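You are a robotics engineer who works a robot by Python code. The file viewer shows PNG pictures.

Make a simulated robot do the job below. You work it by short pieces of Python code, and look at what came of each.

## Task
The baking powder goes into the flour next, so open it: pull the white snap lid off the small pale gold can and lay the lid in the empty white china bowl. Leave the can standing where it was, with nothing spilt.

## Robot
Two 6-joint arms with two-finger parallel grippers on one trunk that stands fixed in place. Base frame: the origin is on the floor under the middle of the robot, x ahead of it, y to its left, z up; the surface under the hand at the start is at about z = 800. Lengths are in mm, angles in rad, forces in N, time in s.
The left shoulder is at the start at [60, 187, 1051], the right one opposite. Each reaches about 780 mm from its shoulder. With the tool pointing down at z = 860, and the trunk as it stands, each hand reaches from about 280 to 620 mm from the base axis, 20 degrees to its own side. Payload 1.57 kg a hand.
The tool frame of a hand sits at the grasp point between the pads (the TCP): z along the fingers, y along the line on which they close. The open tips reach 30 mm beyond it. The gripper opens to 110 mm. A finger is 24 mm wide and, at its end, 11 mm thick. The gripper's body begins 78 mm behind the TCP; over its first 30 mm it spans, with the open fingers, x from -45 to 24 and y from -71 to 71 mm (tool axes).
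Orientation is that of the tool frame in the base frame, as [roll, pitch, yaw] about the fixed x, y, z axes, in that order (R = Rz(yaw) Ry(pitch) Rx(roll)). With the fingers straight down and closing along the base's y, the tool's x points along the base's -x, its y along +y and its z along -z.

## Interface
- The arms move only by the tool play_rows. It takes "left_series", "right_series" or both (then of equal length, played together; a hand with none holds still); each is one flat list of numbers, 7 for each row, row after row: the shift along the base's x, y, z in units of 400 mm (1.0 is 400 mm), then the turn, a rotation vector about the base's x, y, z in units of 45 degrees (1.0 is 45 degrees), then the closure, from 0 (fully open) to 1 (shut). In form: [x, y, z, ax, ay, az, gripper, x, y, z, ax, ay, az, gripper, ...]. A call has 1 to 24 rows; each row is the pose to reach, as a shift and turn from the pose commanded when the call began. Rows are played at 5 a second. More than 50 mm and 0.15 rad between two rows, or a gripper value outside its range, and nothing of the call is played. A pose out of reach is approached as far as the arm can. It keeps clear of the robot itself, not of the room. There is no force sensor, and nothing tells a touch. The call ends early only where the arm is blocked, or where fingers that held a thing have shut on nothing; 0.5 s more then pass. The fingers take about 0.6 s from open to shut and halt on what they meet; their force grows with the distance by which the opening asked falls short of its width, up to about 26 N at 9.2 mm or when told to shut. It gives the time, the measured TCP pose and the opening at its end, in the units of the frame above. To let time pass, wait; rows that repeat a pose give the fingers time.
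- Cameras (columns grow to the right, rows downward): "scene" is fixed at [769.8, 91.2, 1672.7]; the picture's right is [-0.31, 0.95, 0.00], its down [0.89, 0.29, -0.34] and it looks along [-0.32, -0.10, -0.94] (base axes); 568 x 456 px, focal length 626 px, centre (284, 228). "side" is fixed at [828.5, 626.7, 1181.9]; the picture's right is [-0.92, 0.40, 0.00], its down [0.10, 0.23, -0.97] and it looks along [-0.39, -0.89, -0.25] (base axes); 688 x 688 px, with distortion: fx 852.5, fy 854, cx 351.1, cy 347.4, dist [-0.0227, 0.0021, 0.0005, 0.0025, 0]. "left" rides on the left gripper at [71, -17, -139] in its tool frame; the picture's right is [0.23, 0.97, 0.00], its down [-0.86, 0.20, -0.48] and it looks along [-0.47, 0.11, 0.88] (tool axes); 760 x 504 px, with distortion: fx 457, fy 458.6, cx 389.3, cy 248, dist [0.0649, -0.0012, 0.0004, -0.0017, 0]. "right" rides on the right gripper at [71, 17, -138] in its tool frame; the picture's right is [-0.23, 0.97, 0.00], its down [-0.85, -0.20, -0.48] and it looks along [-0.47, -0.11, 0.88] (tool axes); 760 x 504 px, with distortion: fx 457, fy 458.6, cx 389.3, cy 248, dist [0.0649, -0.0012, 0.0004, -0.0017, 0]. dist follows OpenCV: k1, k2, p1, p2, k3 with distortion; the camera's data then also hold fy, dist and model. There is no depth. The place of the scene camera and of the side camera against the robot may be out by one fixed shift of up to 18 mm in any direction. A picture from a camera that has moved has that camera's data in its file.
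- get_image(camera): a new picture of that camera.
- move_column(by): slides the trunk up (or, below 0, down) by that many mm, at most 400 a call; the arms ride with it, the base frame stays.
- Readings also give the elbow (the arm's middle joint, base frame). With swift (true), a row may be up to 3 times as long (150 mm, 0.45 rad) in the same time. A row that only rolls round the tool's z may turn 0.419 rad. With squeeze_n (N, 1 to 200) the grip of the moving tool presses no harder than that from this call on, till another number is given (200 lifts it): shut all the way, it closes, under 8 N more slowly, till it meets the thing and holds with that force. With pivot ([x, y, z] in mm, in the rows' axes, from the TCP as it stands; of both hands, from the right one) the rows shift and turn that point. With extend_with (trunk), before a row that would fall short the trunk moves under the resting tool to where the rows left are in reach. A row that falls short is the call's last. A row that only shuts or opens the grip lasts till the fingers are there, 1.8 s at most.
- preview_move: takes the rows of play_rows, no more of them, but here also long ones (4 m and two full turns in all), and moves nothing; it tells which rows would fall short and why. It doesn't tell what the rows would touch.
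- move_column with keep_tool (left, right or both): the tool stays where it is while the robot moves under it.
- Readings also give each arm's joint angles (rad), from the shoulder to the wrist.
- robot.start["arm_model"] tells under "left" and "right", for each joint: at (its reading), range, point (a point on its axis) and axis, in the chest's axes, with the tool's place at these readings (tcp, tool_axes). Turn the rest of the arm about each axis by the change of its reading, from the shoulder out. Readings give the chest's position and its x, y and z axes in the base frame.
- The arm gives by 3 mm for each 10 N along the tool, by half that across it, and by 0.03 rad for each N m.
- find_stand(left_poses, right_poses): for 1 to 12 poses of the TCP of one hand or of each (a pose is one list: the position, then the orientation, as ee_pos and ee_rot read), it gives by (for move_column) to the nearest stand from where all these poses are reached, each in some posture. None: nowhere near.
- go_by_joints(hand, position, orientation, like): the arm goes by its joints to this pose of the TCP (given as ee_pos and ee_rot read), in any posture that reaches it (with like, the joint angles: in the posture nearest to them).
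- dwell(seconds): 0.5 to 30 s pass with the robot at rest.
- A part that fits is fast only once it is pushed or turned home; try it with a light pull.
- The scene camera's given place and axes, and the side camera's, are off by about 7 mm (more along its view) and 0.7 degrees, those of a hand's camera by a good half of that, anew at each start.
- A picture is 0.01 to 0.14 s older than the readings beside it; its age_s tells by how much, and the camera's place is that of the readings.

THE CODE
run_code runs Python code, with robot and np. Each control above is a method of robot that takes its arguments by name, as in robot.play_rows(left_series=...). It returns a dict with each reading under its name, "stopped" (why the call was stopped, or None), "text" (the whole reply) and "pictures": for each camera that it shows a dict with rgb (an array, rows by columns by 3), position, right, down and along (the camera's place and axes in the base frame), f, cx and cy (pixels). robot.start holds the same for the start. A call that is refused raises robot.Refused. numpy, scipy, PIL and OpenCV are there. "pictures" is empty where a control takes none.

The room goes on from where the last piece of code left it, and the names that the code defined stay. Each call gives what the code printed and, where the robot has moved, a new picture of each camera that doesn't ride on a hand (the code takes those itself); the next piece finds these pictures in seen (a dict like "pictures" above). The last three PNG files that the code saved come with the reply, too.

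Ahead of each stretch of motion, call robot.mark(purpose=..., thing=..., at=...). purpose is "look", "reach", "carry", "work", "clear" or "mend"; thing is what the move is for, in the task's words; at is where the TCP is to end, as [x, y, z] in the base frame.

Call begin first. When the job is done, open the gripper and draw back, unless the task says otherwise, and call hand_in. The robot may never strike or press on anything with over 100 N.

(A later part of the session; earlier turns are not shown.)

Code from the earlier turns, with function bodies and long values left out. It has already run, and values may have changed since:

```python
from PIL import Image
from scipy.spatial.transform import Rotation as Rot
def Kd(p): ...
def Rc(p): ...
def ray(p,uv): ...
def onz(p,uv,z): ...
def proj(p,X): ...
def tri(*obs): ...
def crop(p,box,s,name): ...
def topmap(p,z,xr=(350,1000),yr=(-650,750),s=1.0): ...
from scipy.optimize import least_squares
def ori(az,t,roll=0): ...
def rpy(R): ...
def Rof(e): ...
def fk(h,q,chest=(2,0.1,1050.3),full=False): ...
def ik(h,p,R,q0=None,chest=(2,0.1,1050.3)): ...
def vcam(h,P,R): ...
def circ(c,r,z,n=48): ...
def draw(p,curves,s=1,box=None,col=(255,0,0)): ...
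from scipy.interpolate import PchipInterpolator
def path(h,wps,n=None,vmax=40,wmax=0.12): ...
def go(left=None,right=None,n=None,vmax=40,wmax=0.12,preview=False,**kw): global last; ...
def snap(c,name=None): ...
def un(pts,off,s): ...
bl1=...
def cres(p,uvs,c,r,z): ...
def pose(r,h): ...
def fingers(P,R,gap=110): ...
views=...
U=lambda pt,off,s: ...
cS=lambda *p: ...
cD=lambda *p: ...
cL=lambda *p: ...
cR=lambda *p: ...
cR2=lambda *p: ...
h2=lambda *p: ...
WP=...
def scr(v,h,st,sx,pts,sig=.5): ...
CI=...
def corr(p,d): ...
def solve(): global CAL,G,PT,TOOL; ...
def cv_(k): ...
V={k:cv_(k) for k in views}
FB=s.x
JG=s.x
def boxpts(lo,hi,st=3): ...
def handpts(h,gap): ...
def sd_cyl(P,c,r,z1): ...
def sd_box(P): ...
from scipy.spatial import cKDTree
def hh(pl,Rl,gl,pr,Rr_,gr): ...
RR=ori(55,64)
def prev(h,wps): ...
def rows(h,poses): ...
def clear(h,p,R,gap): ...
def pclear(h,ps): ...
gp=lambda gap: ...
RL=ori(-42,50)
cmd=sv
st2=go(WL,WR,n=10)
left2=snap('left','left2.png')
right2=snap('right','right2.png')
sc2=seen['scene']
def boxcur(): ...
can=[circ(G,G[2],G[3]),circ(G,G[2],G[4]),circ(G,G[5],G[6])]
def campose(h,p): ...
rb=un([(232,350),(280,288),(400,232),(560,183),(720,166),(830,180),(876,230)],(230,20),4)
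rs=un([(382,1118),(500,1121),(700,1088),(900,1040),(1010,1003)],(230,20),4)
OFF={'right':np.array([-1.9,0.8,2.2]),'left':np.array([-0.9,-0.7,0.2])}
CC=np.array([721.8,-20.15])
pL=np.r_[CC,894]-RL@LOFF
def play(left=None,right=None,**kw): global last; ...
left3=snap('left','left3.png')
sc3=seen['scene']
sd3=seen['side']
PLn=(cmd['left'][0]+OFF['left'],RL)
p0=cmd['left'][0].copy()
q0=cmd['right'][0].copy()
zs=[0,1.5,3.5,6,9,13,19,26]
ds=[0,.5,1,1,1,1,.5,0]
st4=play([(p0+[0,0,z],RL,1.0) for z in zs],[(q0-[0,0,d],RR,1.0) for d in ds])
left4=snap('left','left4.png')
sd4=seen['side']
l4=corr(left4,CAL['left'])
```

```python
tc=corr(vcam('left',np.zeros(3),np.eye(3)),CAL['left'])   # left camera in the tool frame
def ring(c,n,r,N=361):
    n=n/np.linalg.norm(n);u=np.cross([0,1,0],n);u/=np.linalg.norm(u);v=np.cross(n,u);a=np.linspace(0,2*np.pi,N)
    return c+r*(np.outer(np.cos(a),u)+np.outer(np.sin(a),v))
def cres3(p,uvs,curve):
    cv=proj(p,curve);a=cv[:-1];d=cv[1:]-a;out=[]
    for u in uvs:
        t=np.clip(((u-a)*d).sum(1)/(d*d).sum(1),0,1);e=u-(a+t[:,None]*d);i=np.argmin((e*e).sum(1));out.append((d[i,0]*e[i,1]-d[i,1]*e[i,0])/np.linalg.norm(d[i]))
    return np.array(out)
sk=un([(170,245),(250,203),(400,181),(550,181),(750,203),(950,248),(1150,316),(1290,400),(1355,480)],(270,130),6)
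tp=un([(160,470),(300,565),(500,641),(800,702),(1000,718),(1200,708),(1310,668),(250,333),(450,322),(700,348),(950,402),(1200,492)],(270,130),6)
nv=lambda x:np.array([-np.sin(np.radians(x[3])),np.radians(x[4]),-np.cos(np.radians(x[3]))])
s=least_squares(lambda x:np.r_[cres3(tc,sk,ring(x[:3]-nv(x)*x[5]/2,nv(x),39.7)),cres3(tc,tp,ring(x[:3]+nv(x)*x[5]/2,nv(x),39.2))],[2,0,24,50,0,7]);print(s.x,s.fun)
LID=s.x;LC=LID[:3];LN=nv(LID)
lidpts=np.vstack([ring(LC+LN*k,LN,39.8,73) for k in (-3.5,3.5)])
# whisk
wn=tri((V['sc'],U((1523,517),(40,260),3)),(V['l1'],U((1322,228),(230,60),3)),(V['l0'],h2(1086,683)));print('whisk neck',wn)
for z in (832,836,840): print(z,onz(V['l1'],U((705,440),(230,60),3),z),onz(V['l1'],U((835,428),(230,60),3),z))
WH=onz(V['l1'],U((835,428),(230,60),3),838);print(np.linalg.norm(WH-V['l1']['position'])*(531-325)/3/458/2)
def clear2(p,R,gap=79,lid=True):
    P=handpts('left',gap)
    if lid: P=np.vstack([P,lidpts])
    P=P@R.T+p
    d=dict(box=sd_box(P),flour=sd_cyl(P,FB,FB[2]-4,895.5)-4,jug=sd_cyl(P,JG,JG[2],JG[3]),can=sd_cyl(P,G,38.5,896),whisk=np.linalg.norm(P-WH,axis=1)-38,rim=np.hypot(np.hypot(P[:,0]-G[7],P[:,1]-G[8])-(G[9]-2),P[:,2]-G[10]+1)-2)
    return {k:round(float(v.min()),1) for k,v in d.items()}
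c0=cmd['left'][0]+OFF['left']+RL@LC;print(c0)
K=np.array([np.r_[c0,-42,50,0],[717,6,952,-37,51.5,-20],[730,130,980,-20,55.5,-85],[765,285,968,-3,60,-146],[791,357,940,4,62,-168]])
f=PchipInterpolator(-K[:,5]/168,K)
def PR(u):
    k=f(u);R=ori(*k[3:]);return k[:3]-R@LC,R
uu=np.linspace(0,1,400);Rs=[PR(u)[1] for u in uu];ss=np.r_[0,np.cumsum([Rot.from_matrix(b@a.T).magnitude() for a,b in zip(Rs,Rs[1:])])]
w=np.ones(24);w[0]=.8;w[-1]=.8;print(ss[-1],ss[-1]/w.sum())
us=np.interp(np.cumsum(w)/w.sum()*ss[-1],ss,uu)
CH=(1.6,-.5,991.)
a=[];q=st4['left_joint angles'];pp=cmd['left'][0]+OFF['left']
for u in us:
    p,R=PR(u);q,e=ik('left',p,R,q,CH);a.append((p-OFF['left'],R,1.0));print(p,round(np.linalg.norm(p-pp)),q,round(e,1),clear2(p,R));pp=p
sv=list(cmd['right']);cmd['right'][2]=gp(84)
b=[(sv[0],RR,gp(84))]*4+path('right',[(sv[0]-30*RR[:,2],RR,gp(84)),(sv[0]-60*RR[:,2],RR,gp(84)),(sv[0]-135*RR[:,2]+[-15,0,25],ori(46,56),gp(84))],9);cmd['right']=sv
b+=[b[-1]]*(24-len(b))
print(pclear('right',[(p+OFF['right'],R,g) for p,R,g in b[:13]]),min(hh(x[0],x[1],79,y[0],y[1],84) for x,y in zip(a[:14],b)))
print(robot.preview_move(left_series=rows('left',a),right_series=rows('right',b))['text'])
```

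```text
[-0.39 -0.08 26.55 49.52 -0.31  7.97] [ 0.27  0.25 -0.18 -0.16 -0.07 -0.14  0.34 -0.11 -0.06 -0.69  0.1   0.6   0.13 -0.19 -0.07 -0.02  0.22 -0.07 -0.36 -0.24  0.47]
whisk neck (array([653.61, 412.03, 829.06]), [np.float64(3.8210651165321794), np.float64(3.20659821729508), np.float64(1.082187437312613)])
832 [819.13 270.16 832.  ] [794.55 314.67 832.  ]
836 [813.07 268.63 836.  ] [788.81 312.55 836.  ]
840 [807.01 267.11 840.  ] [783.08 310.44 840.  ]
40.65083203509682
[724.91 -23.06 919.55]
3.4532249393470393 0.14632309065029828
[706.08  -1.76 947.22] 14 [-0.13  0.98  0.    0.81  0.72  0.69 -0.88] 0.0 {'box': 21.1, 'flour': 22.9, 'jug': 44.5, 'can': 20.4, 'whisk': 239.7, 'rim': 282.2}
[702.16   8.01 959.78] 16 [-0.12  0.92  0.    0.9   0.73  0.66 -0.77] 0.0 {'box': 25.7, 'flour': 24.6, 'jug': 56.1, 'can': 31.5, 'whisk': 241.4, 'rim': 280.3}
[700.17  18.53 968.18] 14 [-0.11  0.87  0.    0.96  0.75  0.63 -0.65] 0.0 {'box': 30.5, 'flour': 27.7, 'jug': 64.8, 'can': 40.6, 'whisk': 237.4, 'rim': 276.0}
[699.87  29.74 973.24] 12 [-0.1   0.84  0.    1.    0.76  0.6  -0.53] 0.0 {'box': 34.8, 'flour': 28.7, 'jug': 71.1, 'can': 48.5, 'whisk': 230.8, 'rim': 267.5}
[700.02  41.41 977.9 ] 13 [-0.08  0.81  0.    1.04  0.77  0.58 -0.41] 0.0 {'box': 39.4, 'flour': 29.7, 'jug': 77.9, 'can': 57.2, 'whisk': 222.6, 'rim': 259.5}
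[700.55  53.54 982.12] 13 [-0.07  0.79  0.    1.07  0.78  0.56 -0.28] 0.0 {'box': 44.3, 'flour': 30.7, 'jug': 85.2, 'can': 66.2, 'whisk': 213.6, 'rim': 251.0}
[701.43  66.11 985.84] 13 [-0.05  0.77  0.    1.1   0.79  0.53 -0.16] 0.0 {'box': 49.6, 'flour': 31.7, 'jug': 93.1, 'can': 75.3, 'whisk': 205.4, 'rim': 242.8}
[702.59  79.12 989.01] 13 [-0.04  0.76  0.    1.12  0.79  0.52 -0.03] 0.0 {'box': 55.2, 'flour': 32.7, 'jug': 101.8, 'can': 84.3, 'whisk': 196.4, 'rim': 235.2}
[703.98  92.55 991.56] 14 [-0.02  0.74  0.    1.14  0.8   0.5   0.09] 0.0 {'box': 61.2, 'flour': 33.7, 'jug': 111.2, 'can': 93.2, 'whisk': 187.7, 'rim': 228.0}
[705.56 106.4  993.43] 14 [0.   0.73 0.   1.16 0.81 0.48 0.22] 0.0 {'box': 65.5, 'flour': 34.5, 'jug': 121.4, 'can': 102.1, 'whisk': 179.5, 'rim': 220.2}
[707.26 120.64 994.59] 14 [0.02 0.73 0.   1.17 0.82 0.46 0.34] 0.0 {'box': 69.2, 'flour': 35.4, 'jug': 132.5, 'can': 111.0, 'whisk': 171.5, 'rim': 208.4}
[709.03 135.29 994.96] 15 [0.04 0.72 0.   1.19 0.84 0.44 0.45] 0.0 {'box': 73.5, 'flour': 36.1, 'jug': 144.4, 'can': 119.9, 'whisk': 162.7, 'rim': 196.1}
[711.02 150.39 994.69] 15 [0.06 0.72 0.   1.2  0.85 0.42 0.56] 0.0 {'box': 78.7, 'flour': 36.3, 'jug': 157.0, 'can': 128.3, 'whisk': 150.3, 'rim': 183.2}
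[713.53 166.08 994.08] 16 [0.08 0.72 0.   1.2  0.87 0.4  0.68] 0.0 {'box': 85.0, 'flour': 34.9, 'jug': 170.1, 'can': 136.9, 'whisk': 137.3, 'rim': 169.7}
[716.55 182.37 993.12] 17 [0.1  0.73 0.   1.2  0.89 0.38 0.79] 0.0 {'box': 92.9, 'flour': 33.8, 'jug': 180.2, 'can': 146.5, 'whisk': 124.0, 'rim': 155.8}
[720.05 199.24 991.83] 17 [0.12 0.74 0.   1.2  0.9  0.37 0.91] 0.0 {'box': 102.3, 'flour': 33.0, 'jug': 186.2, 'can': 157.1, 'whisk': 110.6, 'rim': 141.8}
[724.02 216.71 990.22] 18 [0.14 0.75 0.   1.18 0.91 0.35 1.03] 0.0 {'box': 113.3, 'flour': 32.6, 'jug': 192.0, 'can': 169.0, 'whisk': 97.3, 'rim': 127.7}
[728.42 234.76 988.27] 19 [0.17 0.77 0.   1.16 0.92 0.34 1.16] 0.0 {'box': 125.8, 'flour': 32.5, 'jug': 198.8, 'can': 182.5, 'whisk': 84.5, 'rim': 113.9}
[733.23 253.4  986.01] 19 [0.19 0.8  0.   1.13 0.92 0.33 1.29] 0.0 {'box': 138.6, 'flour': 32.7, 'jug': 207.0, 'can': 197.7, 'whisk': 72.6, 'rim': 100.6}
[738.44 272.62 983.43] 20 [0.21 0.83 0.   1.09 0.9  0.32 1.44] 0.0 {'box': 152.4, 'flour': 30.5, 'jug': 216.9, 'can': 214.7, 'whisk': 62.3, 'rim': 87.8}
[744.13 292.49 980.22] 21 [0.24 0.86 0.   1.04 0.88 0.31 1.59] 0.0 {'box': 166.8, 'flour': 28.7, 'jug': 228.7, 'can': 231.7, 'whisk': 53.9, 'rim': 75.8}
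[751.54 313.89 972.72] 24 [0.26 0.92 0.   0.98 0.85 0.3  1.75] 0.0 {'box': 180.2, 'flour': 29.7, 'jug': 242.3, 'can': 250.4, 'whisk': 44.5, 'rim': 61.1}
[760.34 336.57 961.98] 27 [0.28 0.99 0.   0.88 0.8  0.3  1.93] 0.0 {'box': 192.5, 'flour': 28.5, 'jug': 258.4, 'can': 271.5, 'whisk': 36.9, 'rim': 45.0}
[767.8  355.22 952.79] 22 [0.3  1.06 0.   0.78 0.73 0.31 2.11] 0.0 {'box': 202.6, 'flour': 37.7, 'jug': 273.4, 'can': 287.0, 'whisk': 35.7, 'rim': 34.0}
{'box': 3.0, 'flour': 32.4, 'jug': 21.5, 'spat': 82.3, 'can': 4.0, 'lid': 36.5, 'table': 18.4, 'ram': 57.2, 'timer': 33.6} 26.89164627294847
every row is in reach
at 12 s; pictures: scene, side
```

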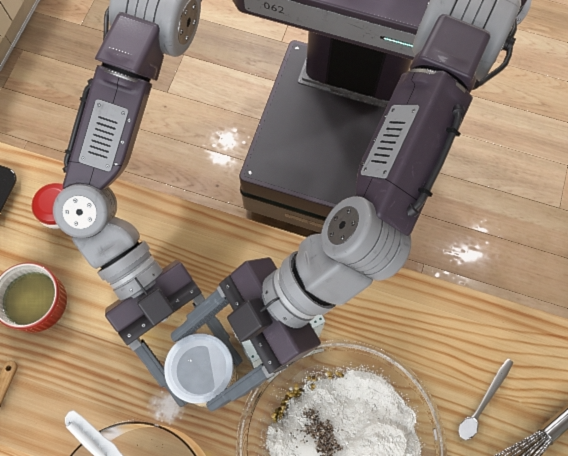

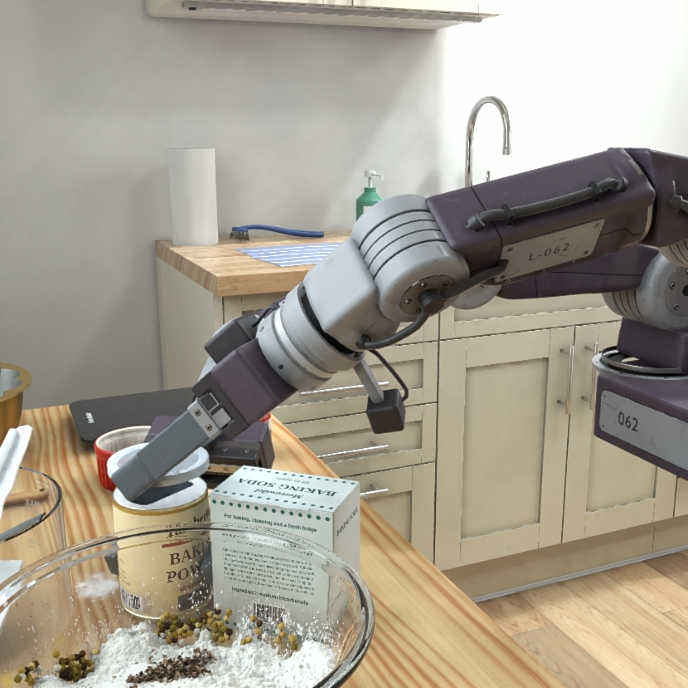

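```python
robot.mark(purpose='carry',thing='white snap lid to the empty white china bowl',at=[float(x) for x in a[-1][0]])
st5=play(a,b)
left5=snap('left','left5.png');right5=snap('right','right5.png')
```

```text
clock: 18.1
left_ee_pos: [768.2, 357.4, 952.0]
left_ee_rot: [-2.764, -1.038, -0.361]
left_finger_gap: 78.9
left_joint angles: [0.302, 1.047, 0.0, 0.799, 0.752, 0.304, 2.087]
left_elbow: [312.6, 267.4, 1105.7]
right_ee_pos: [626.7, -132.9, 925.8]
right_ee_rot: [-3.138, 0.981, -2.334]
right_finger_gap: 83.7
right_joint angles: [0.211, 0.716, 0.0, 1.491, 1.314, 0.819, -1.936]
right_elbow: [267.9, -232.6, 1183.8]
left joints allow a turn about the tool's z of: [5.061, -0.873]
right joints allow a turn about the tool's z of: [4.887, -1.047]
trunk travel left (down, up): [-519.0, 471.0]
chest position: [1.3, 0.0, 991.2]
chest axes: [[1.0, 0.0, -0.0023], [0.0, 1.0, -0.0003], [0.0023, 0.0003, 1.0]] 
stopped: None
left err [ 0.4   2.18 -0.79] [ 0.22  0.19 -0.09]
right err [-0.71  0.63 -1.71] [ 0.07 -0.23  0.1 ]
at 18 s; pictures: scene, side, left5.png, right5.png
```

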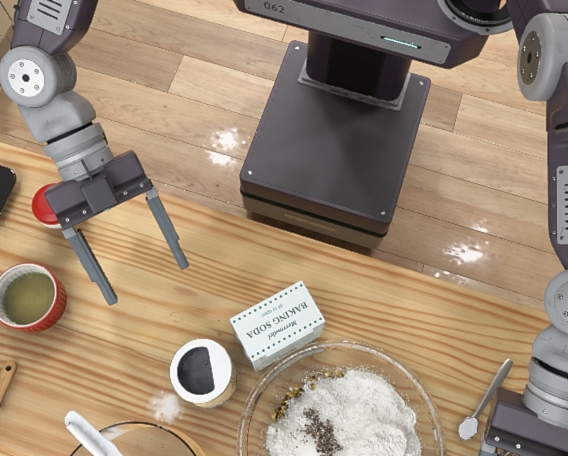

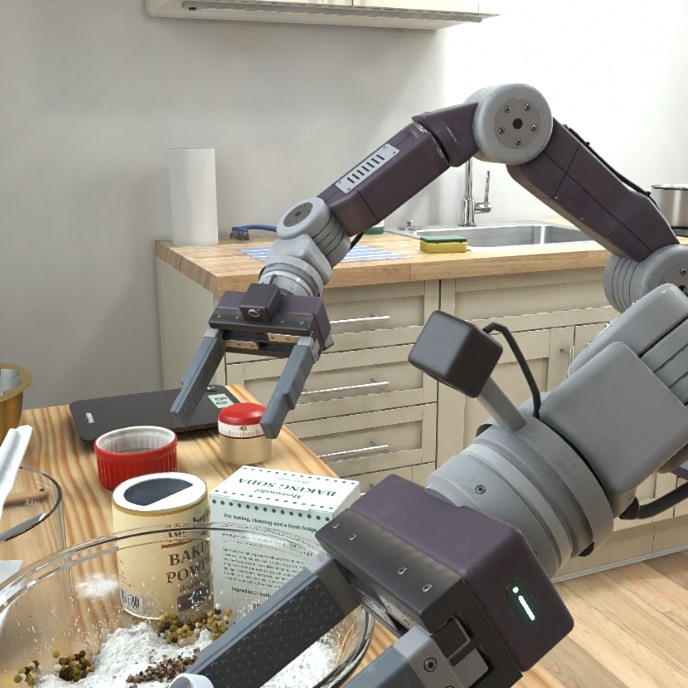

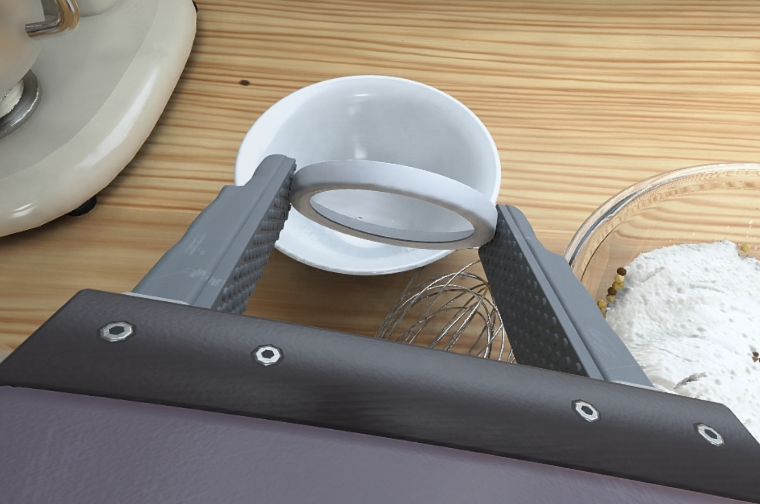

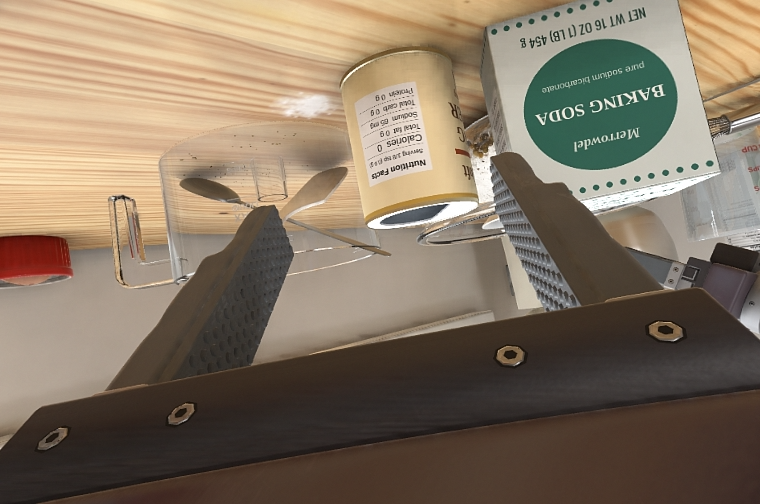

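```python
sc5=seen['scene'];sd5=seen['side']
l5=corr(left5,CAL['left'])
Image.fromarray(draw(l5,[circ(G[7:9],G[9],G[10],120)],4,(215,55,545,375))).save('a.png')
im=left5['rgb'][55:290,215:520].astype(float);im=np.clip((im-150)*2.6,0,255).astype('u1')
Image.fromarray(im).resize((305*4,235*4),Image.BICUBIC).save('b.png')
print(campose('left',left5)[0]-cmd['left'][0])
```

```text
[ 0.77 -0.23 -0.16]
at 18 s; pictures: a.png, b.png
```

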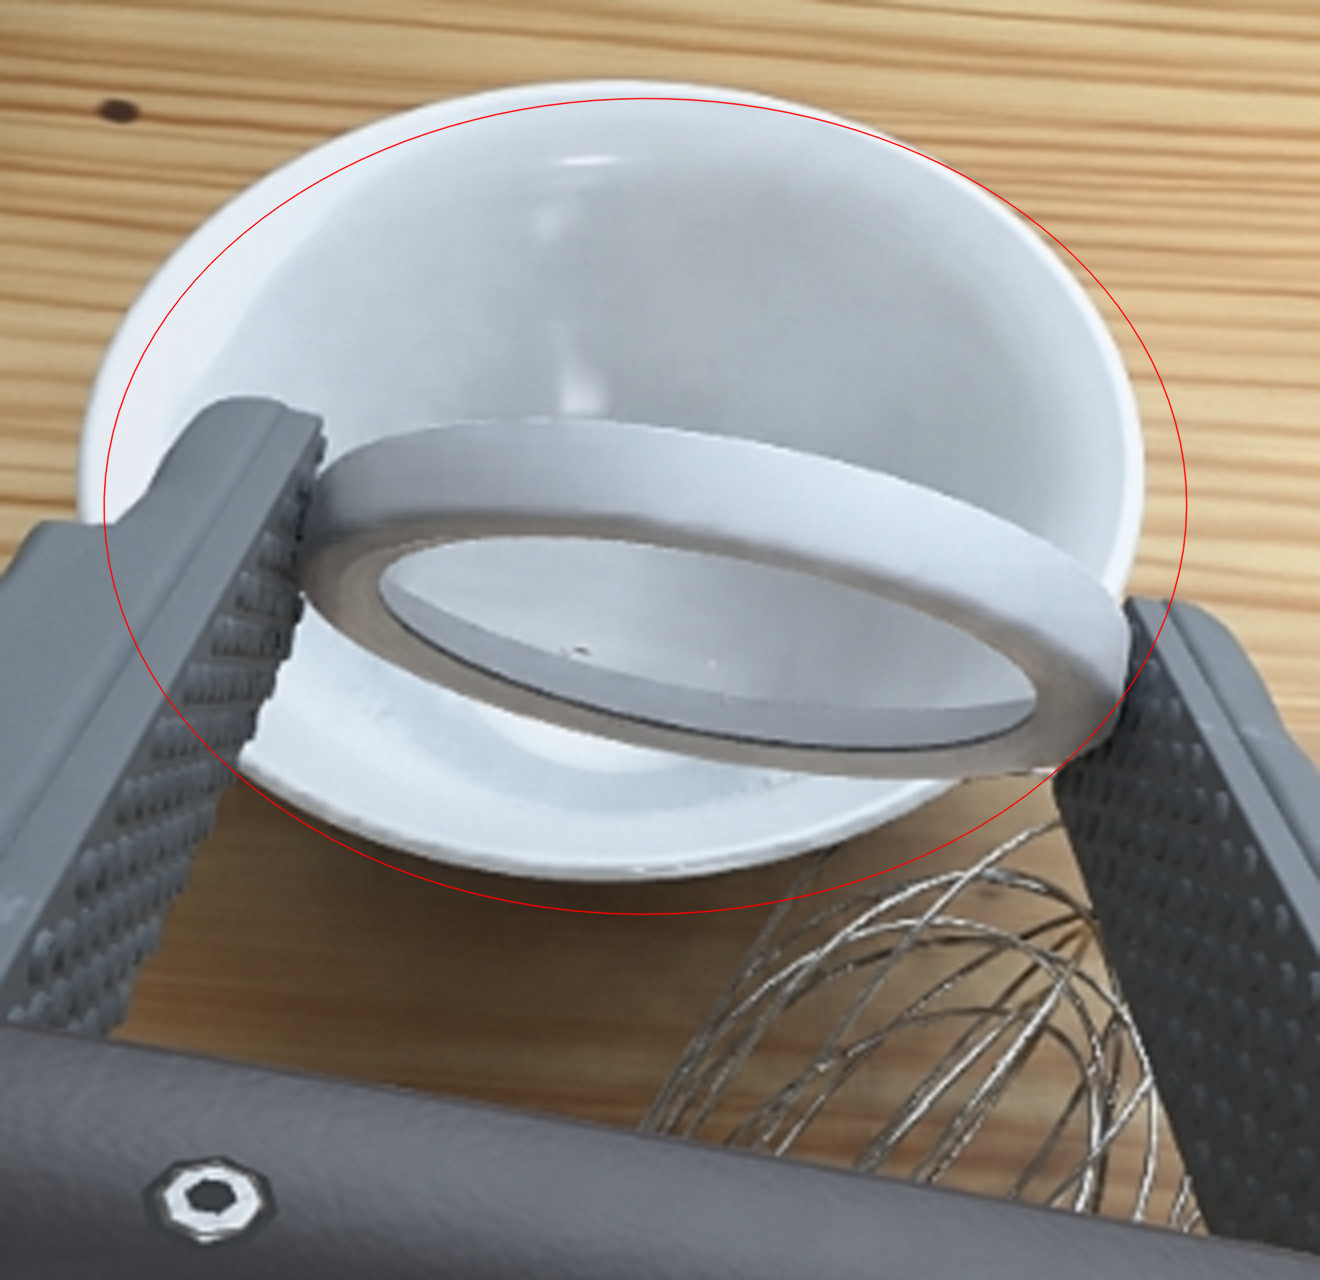

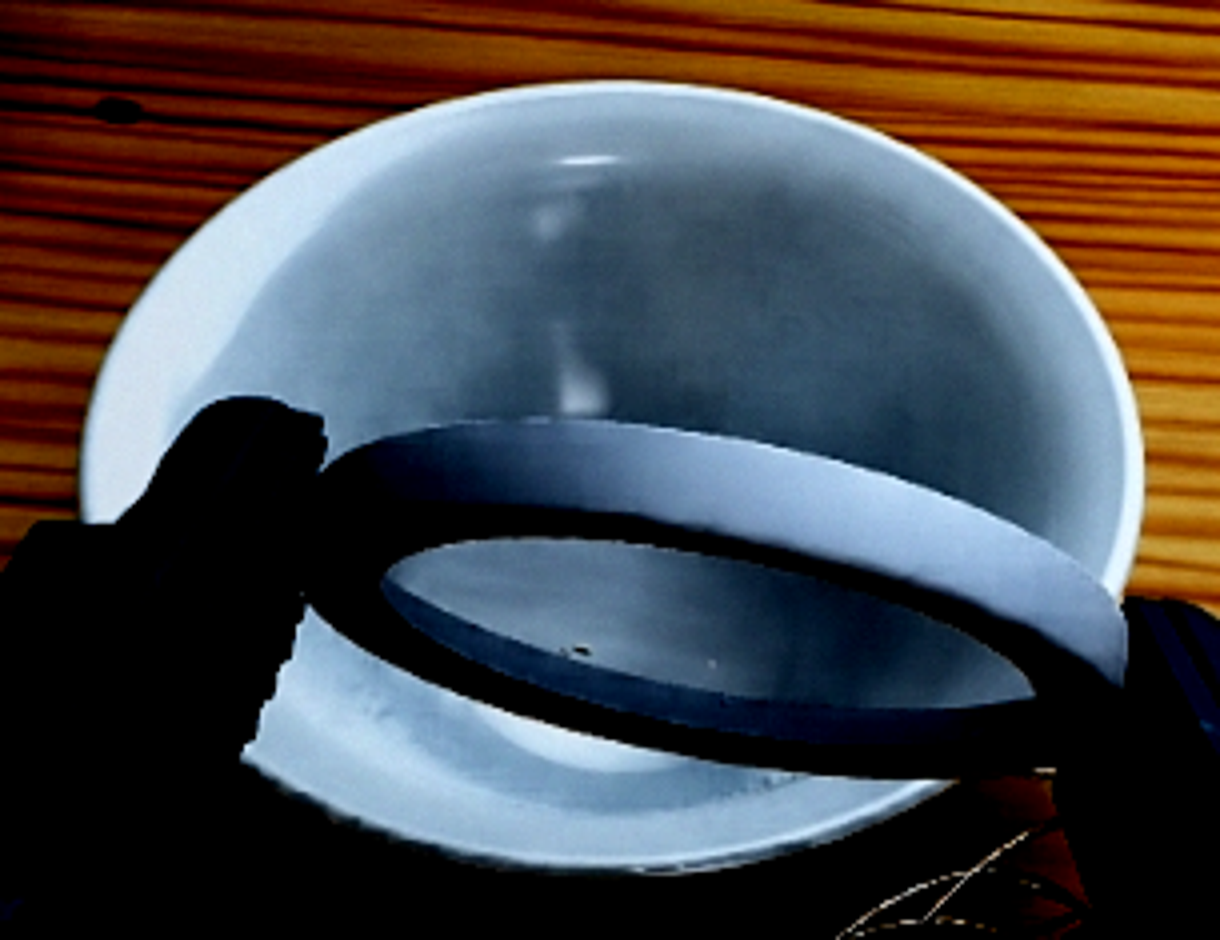

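```python
bl5=un([(78,490),(95,380),(160,267),(260,180),(400,113),(520,86),(620,79),(760,93),(900,140),(1020,217),(1105,325),(1145,470),(1132,570),(245,773),(350,830),(480,870),(620,882),(760,866),(900,815)],(215,55),4)
views.update(l5=('left',left5),l2=('left',left2),r2=('right',right2),sc2=('scene',sc2),sd5=('side',sd5))
CI+=[('l5','bowl',bl5[::2]),('r2','bot',rb[::2]),('r2','sk',rs[::2])]
WP['A'][0]['l2']=U((296,218),(250,60),4);WP['dD'][0]['l2']=U((885,343),(250,60),4)
scr('sc2','right',st2,-1,un([(166,385),(238,335),(416,214),(487,167)],(70,220),5),1.2)
scr('sc2','left',st2,-1,un([(931,217),(978,304),(1099,511),(1150,599)],(70,220),5),1.2)
Gold=G.copy();CALold=dict(CAL)
solve()
V={k:cv_(k) for k in views}
for z in (858,862,866,870):
    s=least_squares(lambda x:cres(V['l5'],bl5,x[:2],x[2],z),[885,375,85]);s1=least_squares(lambda x:cres(V['l1'],bl1,x[:2],x[2],z),[885,375,85]);print(z,s.x,s1.x)
Image.fromarray(draw(V['l5'],[circ(G[7:9],G[9],G[10],120),circ(FB,FB[2]-1.5,FB[3]-2,120)[:35]],2)).save('a.png')
```

```text
r0 right p (-1, 1) [3.04 1.06]
sc top [0.1  0.45 0.62 0.07 0.05]
sc sk [-0.5  -0.06  0.17  0.05]
sd top [ 1.45  1.72  0.98  0.05 -0.18  0.3   0.65  0.08  0.42]
sd sk [ 0.02  0.08  0.18 -0.12  0.19]
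r1 top [ 0.21 -0.2   0.06 -0.23 -0.81 -0.94 -0.16 -0.12 -0.67 -1.4   0.4 ]
r1 sk [ 0.75  0.17  0.41  0.39 -0.21]
r1 bot [ 0.64  0.01  0.19 -0.17 -0.65]
l1 top [-1.01 -0.6  -0.63  0.47 -0.21 -0.2  -0.67]
l1 sk [ 0.14 -0.15]
l1 bot [-0.36 -0.74  0.44]
l1 bowl [-0.75  1.1   1.47  0.76  0.33 -0.03  0.49 -0.82  0.21  0.13  0.62  0.28]
r1 bowl [-0.49  0.85  0.38 -0.03  1.09  0.94  0.32]
l5 bowl [-0.6   0.06  0.22  0.22  0.08 -0.72 -0.25 -0.33  0.32 -0.21]
r2 bot [-0.27 -0.73  1.19  0.61]
r2 sk [ 0.26 -0.57 -0.43]
{'scene': array([ 0.22,  9.25,  4.83,  0.64, -0.64,  0.3 ]), 'side': array([-2.69,  8.92, -0.03, -0.5 ,  0.22, -0.17]), 'left': array([-0.79, -2.12, -1.9 ,  0.33,  0.03, -0.07]), 'right': array([ 3.23, -0.23,  0.49, -0.13,  0.57,  0.27])} 
tool [ 11.32  55.98  29.81  23.16  46.11  25.32 -87.21] 
G [722.57 -19.87  40.45 897.36 890.58  38.69 800.64 891.98 378.31  86.21 863.57] 
sd [0.34 0.32 0.21 0.39 0.36 0.28 0.42 1.1  0.37 0.44 0.92] 
 {'A': array([656.45,  -5.42, 911.07]), 'B': array([582.33,  62.67, 911.58]), 'C': array([621.94, 105.26, 911.36]), 'D': array([694.99,  36.47, 911.38]), 'dB': array([588.92,  64.23, 911.86]), 'dA': array([656.92,   0.82, 911.6 ]), 'dC': array([621.19,  98.87, 911.65]), 'dD': array([689.33,  35.63, 911.34]), 'Bb': array([581.02,  60.51, 802.87]), 'Cb': array([623.04, 104.47, 799.6 ]), 'speck': array([718.04, -31.95, 896.76]), 'spE': array([573.03, 360.6 , 802.24]), 'spB': array([678.3 , 324.11, 809.21]), 'flour': array([774.38, -61.32, 800.39]), 'timer': array([ 569.66, -300.7 ,  857.23]), 'tare': array([ 553.67, -526.13,  820.01])} 51.9479092516477
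858 [897.28 379.02  88.31] [902.43 381.92  87.96]
862 [893.48 378.54  86.75] [894.6  378.64  86.69]
866 [889.68 378.07  85.19] [886.77 375.36  85.43]
870 [885.87 377.59  83.63] [878.94 372.08  84.16]
at 18 s; pictures: a.png
```

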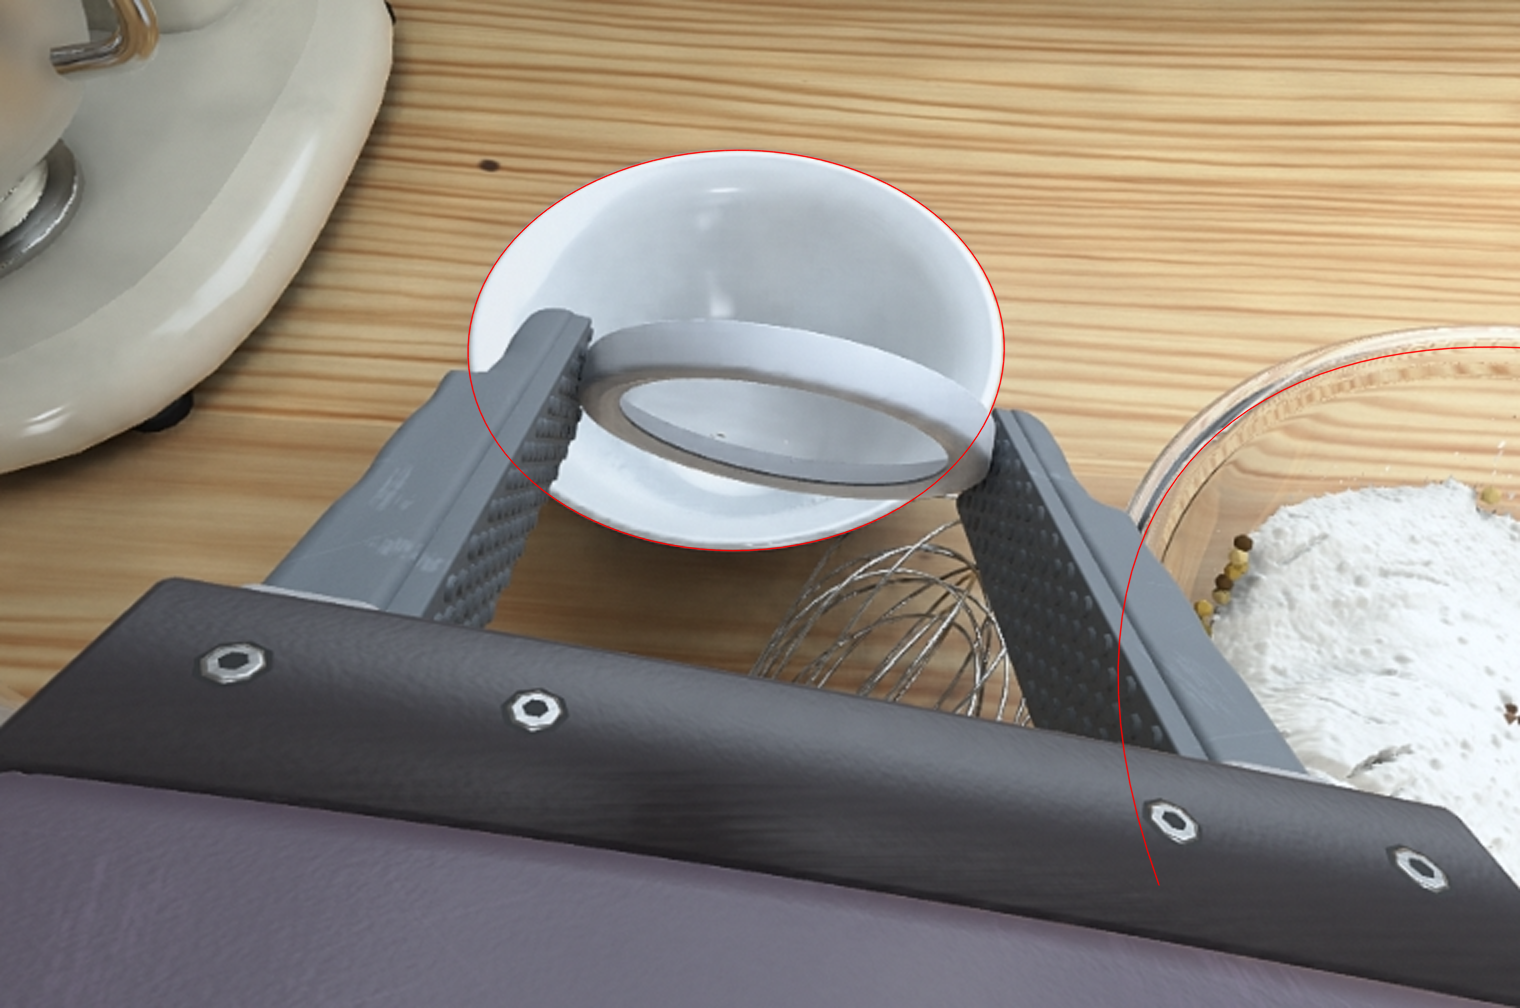

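```python
sil=[('l1',un([(1300,200),(1100,255),(950,298),(850,327),(1300,262),(1100,392),(980,466),(880,520),(830,531),(790,520)],(230,60),3)),
('l5',un([(640,1130),(720,1010),(790,900)],(215,55),4)),('sc',un([(1385,585),(1450,540),(1510,510),(1490,585),(1530,537)],(40,260),3)),
('r1',un([(300,625),(400,618)],(640,140),7))]
def wsph(x):
    u=np.linspace(0,1,40)[:,None];return x[:3]*(1-u)+x[3:6]*u,(x[6]*(1-u)+x[7]*u)[:,0]
def wres(x):
    c,r=wsph(x);out=[]
    for v,uvs in sil:
        for uv in uvs:
            o,d=ray(V[v],uv);out.append((np.linalg.norm(np.cross(c-o,d),axis=1)-r).min())
    return np.r_[out,(x[5]-x[7]-800)/1.5,(x[:3]-wn[0])/8]
s=least_squares(wres,np.r_[wn[0],WH,8,37]);print(s.x,s.fun);WK=s.x
def sphcur(p,c,r):
    d=c-p['position'];return ring(c,d,r,49)
c,r=wsph(WK)
A_=draw(V['l1'],[sphcur(V['l1'],c[i],r[i]) for i in (0,20,39)],4,(440,100,770,270));B_=draw(V['l5'],[sphcur(V['l5'],c[i],r[i]) for i in (30,39)],4,(290,220,620,400))
Image.fromarray(np.vstack([A_[:,:1280],B_[:,:1280]])).save('a.png')
B=G[7:9].copy()
pr=np.linspace(0,84,85);pz=np.interp(pr,[0,33,45,58,72,84],[807,807,813,825,844,864])
def clear3(p,R,gap=79):
    P=handpts('left',gap)@R.T+p;Lp=lidpts@R.T+p;c,r=wsph(WK)
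    def bowl(P): return cKDTree(np.c_[np.r_[pr,85,86],np.r_[pz,865,864]]).query(np.c_[np.hypot(P[:,0]-B[0],P[:,1]-B[1]),P[:,2]])[0]
    wk=lambda P:(np.linalg.norm(P[:,None]-c[None],axis=2)-r).min(1)
    d=dict(flour=sd_cyl(P,FB,FB[2]-4,895.5)-4,whisk=wk(P),bowl=bowl(P),lid_bowl=bowl(Lp),lid_whisk=wk(Lp))
    return {k:round(float(v.min()),1) for k,v in d.items()}
for az,pa in ((6,6),(7,3),(9,3),(4,4)):
  for t in (66,69,72):
    R=ori(az,t,180);lc=np.r_[B-69*np.array([np.cos(np.radians(pa)),np.sin(np.radians(pa))]),879];p=lc-R@LC
    q,e=ik('left',p,R,st5['left_joint angles'],CH);print(az,pa,t,p,q,round(e,1),clear3(p,R,88))
```

```text
[659.35 415.65 821.22 801.37 316.51 830.31   8.44  35.71] [-0.24  1.02  1.48  1.67 -1.27  2.74  4.44  3.45  2.76  1.56 -0.05 -0.91 -1.07 -1.59  0.11 -0.26 -1.65  0.24 -8.08 -1.96 -3.6   0.72  0.45 -0.98]
6 6 66 [799.4  368.51 890.16] [0.3  1.46 0.   0.25 0.56 0.33 2.53] 1.0 {'flour': 19.8, 'whisk': 8.4, 'bowl': 2.1, 'lid_bowl': 7.2, 'lid_whisk': 11.6}
6 6 69 [798.85 368.45 888.88] [0.3  1.37 0.   0.49 1.15 0.2  1.93] 0.0 {'flour': 19.1, 'whisk': 8.0, 'bowl': 1.9, 'lid_bowl': 7.7, 'lid_whisk': 12.5}
6 6 72 [798.37 368.4  887.58] [0.3  1.35 0.   0.6  1.83 0.19 1.24] 0.0 {'flour': 18.6, 'whisk': 7.5, 'bowl': 1.9, 'lid_bowl': 8.2, 'lid_whisk': 13.4}
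7 3 66 [799.17 371.69 890.16] [0.29 1.46 0.   0.25 0.51 0.32 2.58] 1.0 {'flour': 21.5, 'whisk': 8.8, 'bowl': 2.0, 'lid_bowl': 5.5, 'lid_whisk': 13.5}
7 3 69 [798.62 371.62 888.88] [0.3  1.37 0.   0.49 1.11 0.18 1.97] 0.0 {'flour': 21.2, 'whisk': 8.4, 'bowl': 1.9, 'lid_bowl': 6.1, 'lid_whisk': 14.4}
7 3 72 [798.14 371.57 887.58] [0.3  1.35 0.   0.6  1.87 0.18 1.21] 0.0 {'flour': 20.6, 'whisk': 7.8, 'bowl': 1.9, 'lid_bowl': 6.6, 'lid_whisk': 15.2}
9 3 66 [799.29 370.86 890.16] [0.28 1.44 0.   0.3  0.41 0.28 2.7 ] 0.0 {'flour': 17.9, 'whisk': 9.6, 'bowl': 2.0, 'lid_bowl': 4.6, 'lid_whisk': 14.4}
9 3 69 [798.74 370.77 888.88] [0.28 1.35 0.   0.53 1.1  0.13 2.  ] 0.0 {'flour': 17.4, 'whisk': 9.1, 'bowl': 2.0, 'lid_bowl': 5.2, 'lid_whisk': 15.3}
9 3 72 [798.27 370.7  887.58] [0.28 1.33 0.   0.62 2.1  0.14 1.  ] 0.0 {'flour': 17.2, 'whisk': 8.4, 'bowl': 2.1, 'lid_bowl': 5.8, 'lid_whisk': 16.1}
4 4 66 [799.12 371.74 890.16] [0.31 1.46 0.   0.25 0.67 0.36 2.4 ] 3.1 {'flour': 24.9, 'whisk': 7.6, 'bowl': 2.1, 'lid_bowl': 7.2, 'lid_whisk': 11.7}
4 4 69 [798.57 371.71 888.88] [0.32 1.41 0.   0.4  1.05 0.27 2.02] 0.0 {'flour': 24.4, 'whisk': 7.4, 'bowl': 1.9, 'lid_bowl': 7.7, 'lid_whisk': 12.5}
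4 4 72 [798.08 371.67 887.58] [0.32 1.37 0.   0.54 1.63 0.24 1.43] 0.0 {'flour': 24.2, 'whisk': 6.9, 'bowl': 1.9, 'lid_bowl': 8.2, 'lid_whisk': 13.3}
at 18 s; pictures: a.png
```

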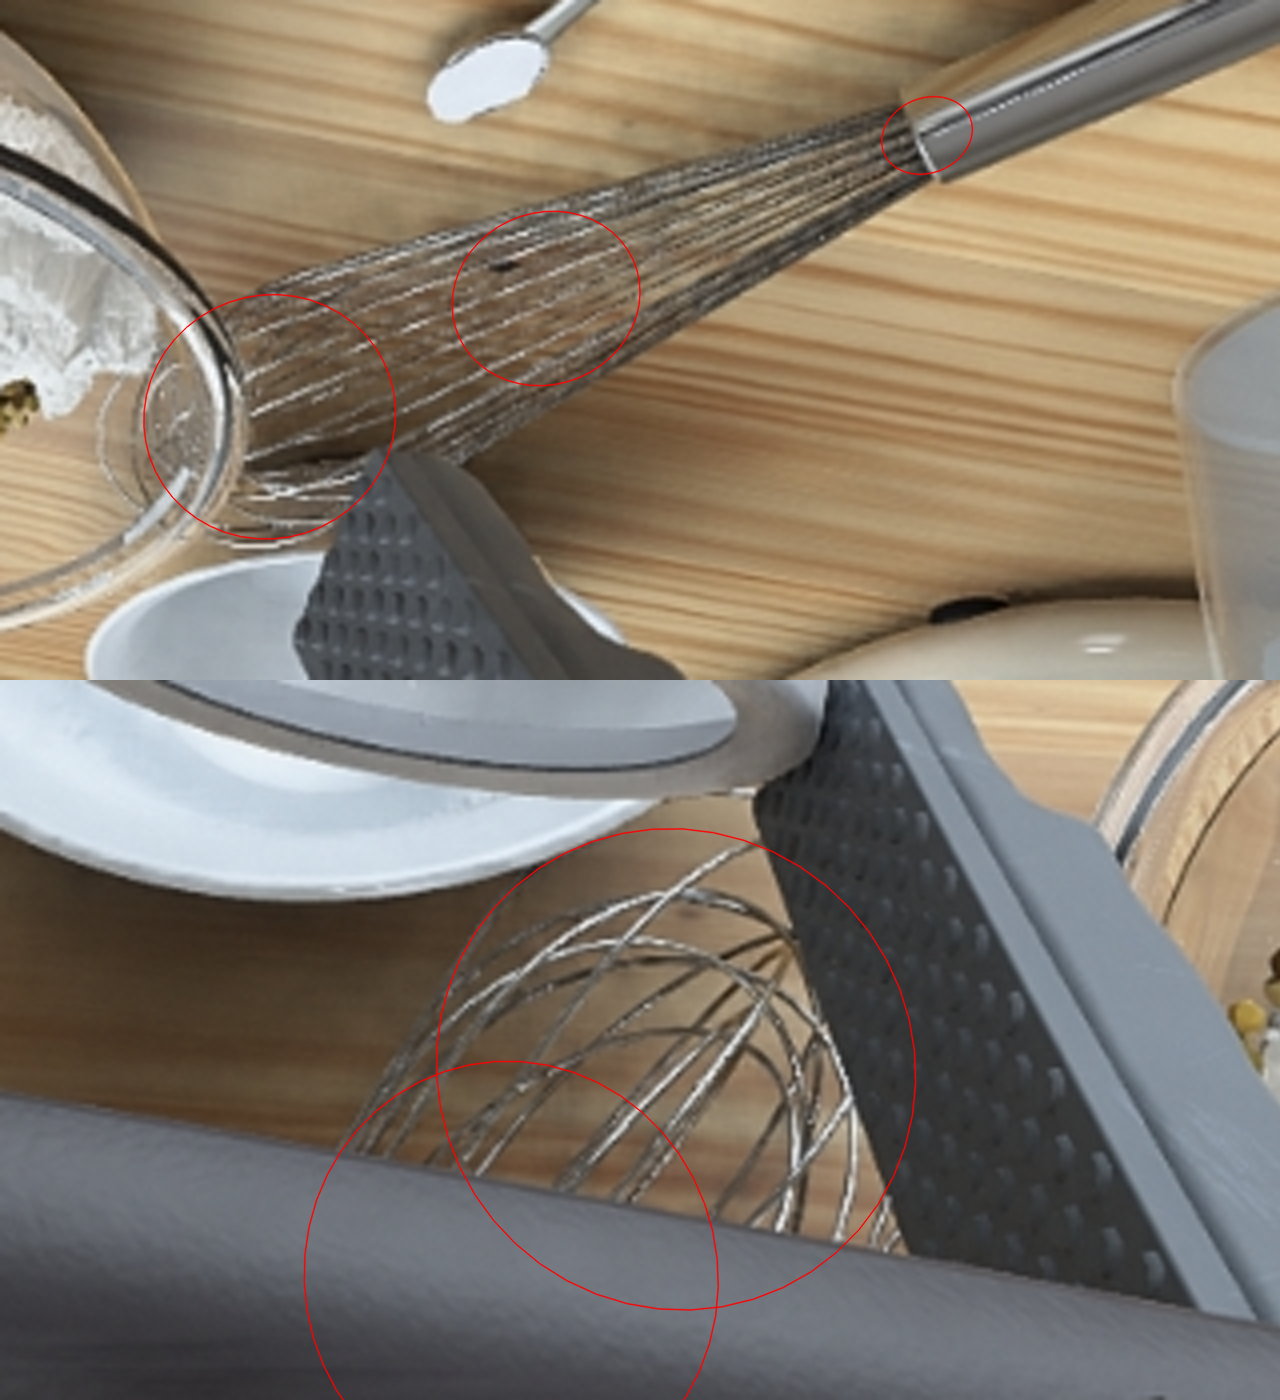

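```python
OFF['left']=np.array([0.5,0.2,-0.3])
RB=ori(7,68,180);lc=np.r_[B-69.5*np.array([np.cos(np.radians(4.5)),np.sin(np.radians(4.5))]),880];pB=lc-RB@LC
a=path('left',[(pB+[-9,-1,22]-OFF['left'],ori(7,66.5,180),1.0),(pB-OFF['left'],RB,1.0)],7)
q=st5['left_joint angles'];ok=True
for p,R,g in a:
    q,e=ik('left',p+OFF['left'],R,q,CH);c=clear3(p+OFF['left'],R);print(p,q,round(e,1),c);ok&=min(c.values())>2.5
t=robot.preview_move(left_series=rows('left',a))['text'];print(t)
assert ok and t.startswith('every row')
robot.mark(purpose='carry',thing='white snap lid into the empty white china bowl',at=[float(x) for x in pB])
st6=play(a)
left6=snap('left');l6=corr(left6,CAL['left'])
Image.fromarray(draw(l6,[circ(B,G[9],G[10],120)],2)).save('a.png')
print(campose('left',left6)[0]-pB)
```

```text
[770.35 358.34 950.51] [0.3  1.09 0.   0.75 0.74 0.3  2.13] 0.0 {'flour': 39.8, 'whisk': 52.4, 'bowl': 62.1, 'lid_bowl': 34.5, 'lid_whisk': 41.4}
[773.34 361.44 945.45] [0.3  1.11 0.   0.74 0.79 0.28 2.13] 0.0 {'flour': 39.1, 'whisk': 48.8, 'bowl': 56.6, 'lid_bowl': 29.9, 'lid_whisk': 38.8}
[777.64 364.48 936.92] [0.3  1.14 0.   0.72 0.85 0.25 2.12] 0.0 {'flour': 37.1, 'whisk': 42.4, 'bowl': 47.9, 'lid_bowl': 23.0, 'lid_whisk': 34.0}
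[782.86 366.92 925.81] [0.3  1.19 0.   0.68 0.91 0.22 2.11] 0.0 {'flour': 34.9, 'whisk': 34.4, 'bowl': 36.9, 'lid_bowl': 17.2, 'lid_whisk': 28.1}
[788.27 368.47 914.02] [0.3  1.24 0.   0.63 0.94 0.2  2.13] 0.0 {'flour': 31.6, 'whisk': 26.7, 'bowl': 25.8, 'lid_bowl': 13.6, 'lid_whisk': 22.8}
[793.62 369.28 901.4 ] [0.29 1.3  0.   0.56 0.97 0.19 2.11] 0.0 {'flour': 23.4, 'whisk': 17.4, 'bowl': 13.5, 'lid_bowl': 9.6, 'lid_whisk': 17.4}
[797.91 369.6  890.61] [0.29 1.37 0.   0.47 0.93 0.2  2.16] 0.0 {'flour': 19.5, 'whisk': 9.4, 'bowl': 2.9, 'lid_bowl': 6.9, 'lid_whisk': 13.6}
every row is in reach
clock: 20.5
left_ee_pos: [796.5, 370.6, 891.5]
left_ee_rot: [-3.134, -1.183, 0.115]
left_finger_gap: 78.9
left_joint angles: [0.295, 1.319, 0.0, 0.564, 1.124, 0.176, 1.957]
left_elbow: [334.3, 269.5, 1031.3]
right_ee_pos: [626.7, -132.9, 925.9]
right_ee_rot: [-3.138, 0.981, -2.334]
right_finger_gap: 83.7
right_joint angles: [0.211, 0.714, 0.0, 1.491, 1.314, 0.819, -1.936]
right_elbow: [267.9, -232.6, 1183.8]
left joints allow a turn about the tool's z of: [5.061, -1.047]
trunk travel left (down, up): [-519.0, 471.0]
chest position: [1.4, -0.1, 991.2]
chest axes: [[1.0, 0.0, -0.0024], [0.0, 1.0, -0.0002], [0.0024, 0.0002, 1.0]] 
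stopped: None
left err [-1.91  0.8   1.19] [ 0.14  0.24 -0.01]
right err [-0.71  0.63 -1.61] [ 0.07 -0.23  0.1 ]
[0.26 1.03 1.39]
at 21 s; pictures: scene, side, a.png
```

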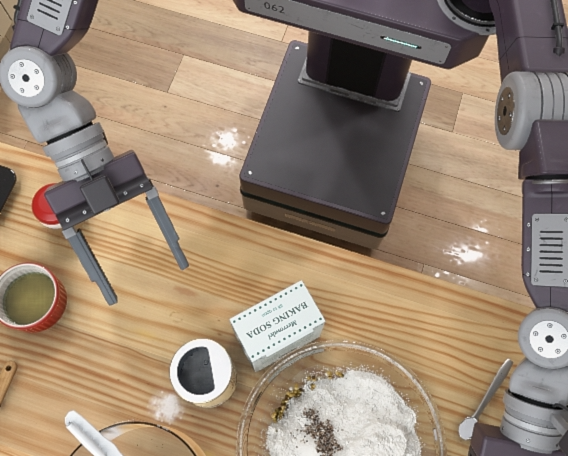

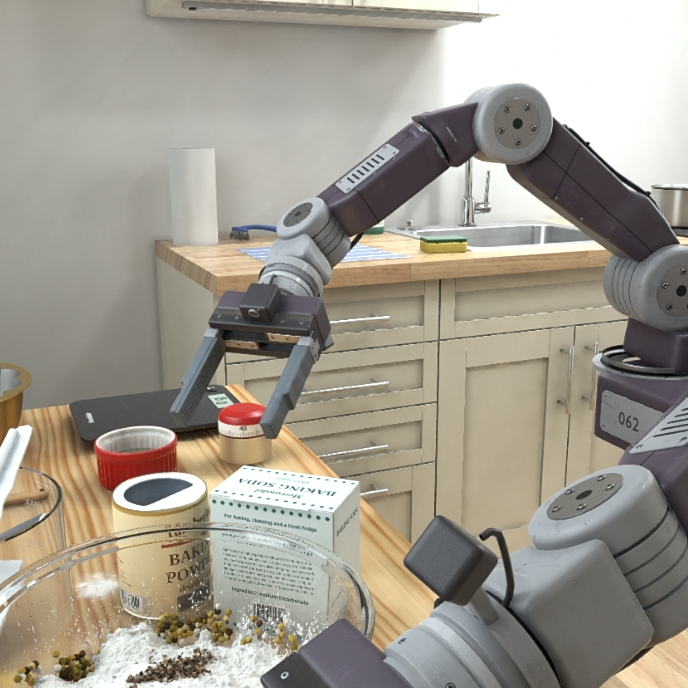

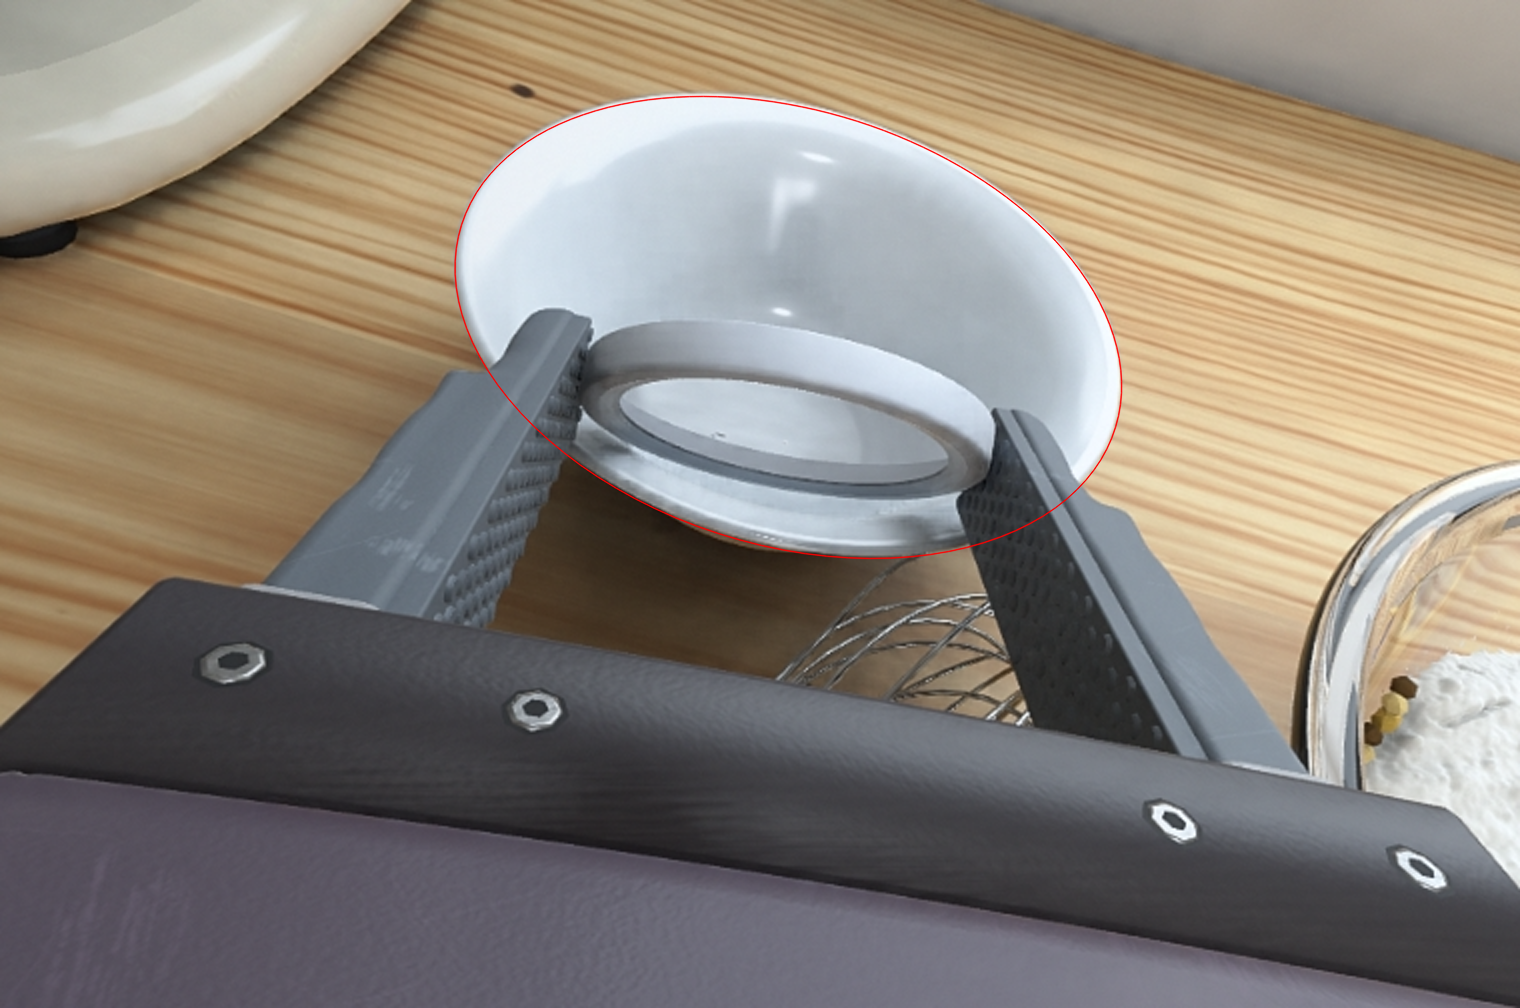

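```python
p0=cmd['left'][0]+[0,0,-2]
robot.mark(purpose='clear',thing='white snap lid',at=[float(x) for x in p0])
st7=play([(p0,RB,1.0),(p0,RB,gp(88))])
left7=snap('left');l7=corr(left7,CAL['left'])
Image.fromarray(draw(l7,[circ(B,G[9],G[10],120)],2)).save('a.png')
```

```text
clock: 21.3
left_ee_pos: [796.2, 370.9, 890.2]
left_ee_rot: [-3.141, -1.185, 0.122]
left_finger_gap: 87.7
left_joint angles: [0.295, 1.318, 0.0, 0.571, 1.152, 0.173, 1.93]
left_elbow: [334.3, 269.5, 1031.3]
right_ee_pos: [626.6, -132.8, 926.0]
right_ee_rot: [-3.136, 0.981, -2.334]
right_finger_gap: 83.7
right_joint angles: [0.211, 0.714, 0.0, 1.491, 1.314, 0.819, -1.936]
right_elbow: [267.9, -232.6, 1183.8]
left joints allow a turn about the tool's z of: [4.887, -1.222]
trunk travel left (down, up): [-519.0, 471.0]
chest position: [1.2, 0.0, 991.2]
chest axes: [[1.0, 0.0, -0.0022], [0.0, 1.0, -0.0003], [0.0022, 0.0003, 1.0]] 
stopped: None
left err [-2.21  1.1   1.89] [-0.    0.11  0.02]
right err [-0.81  0.73 -1.51] [ 0.03 -0.27  0.01]
at 21 s; pictures: scene, side, a.png
```

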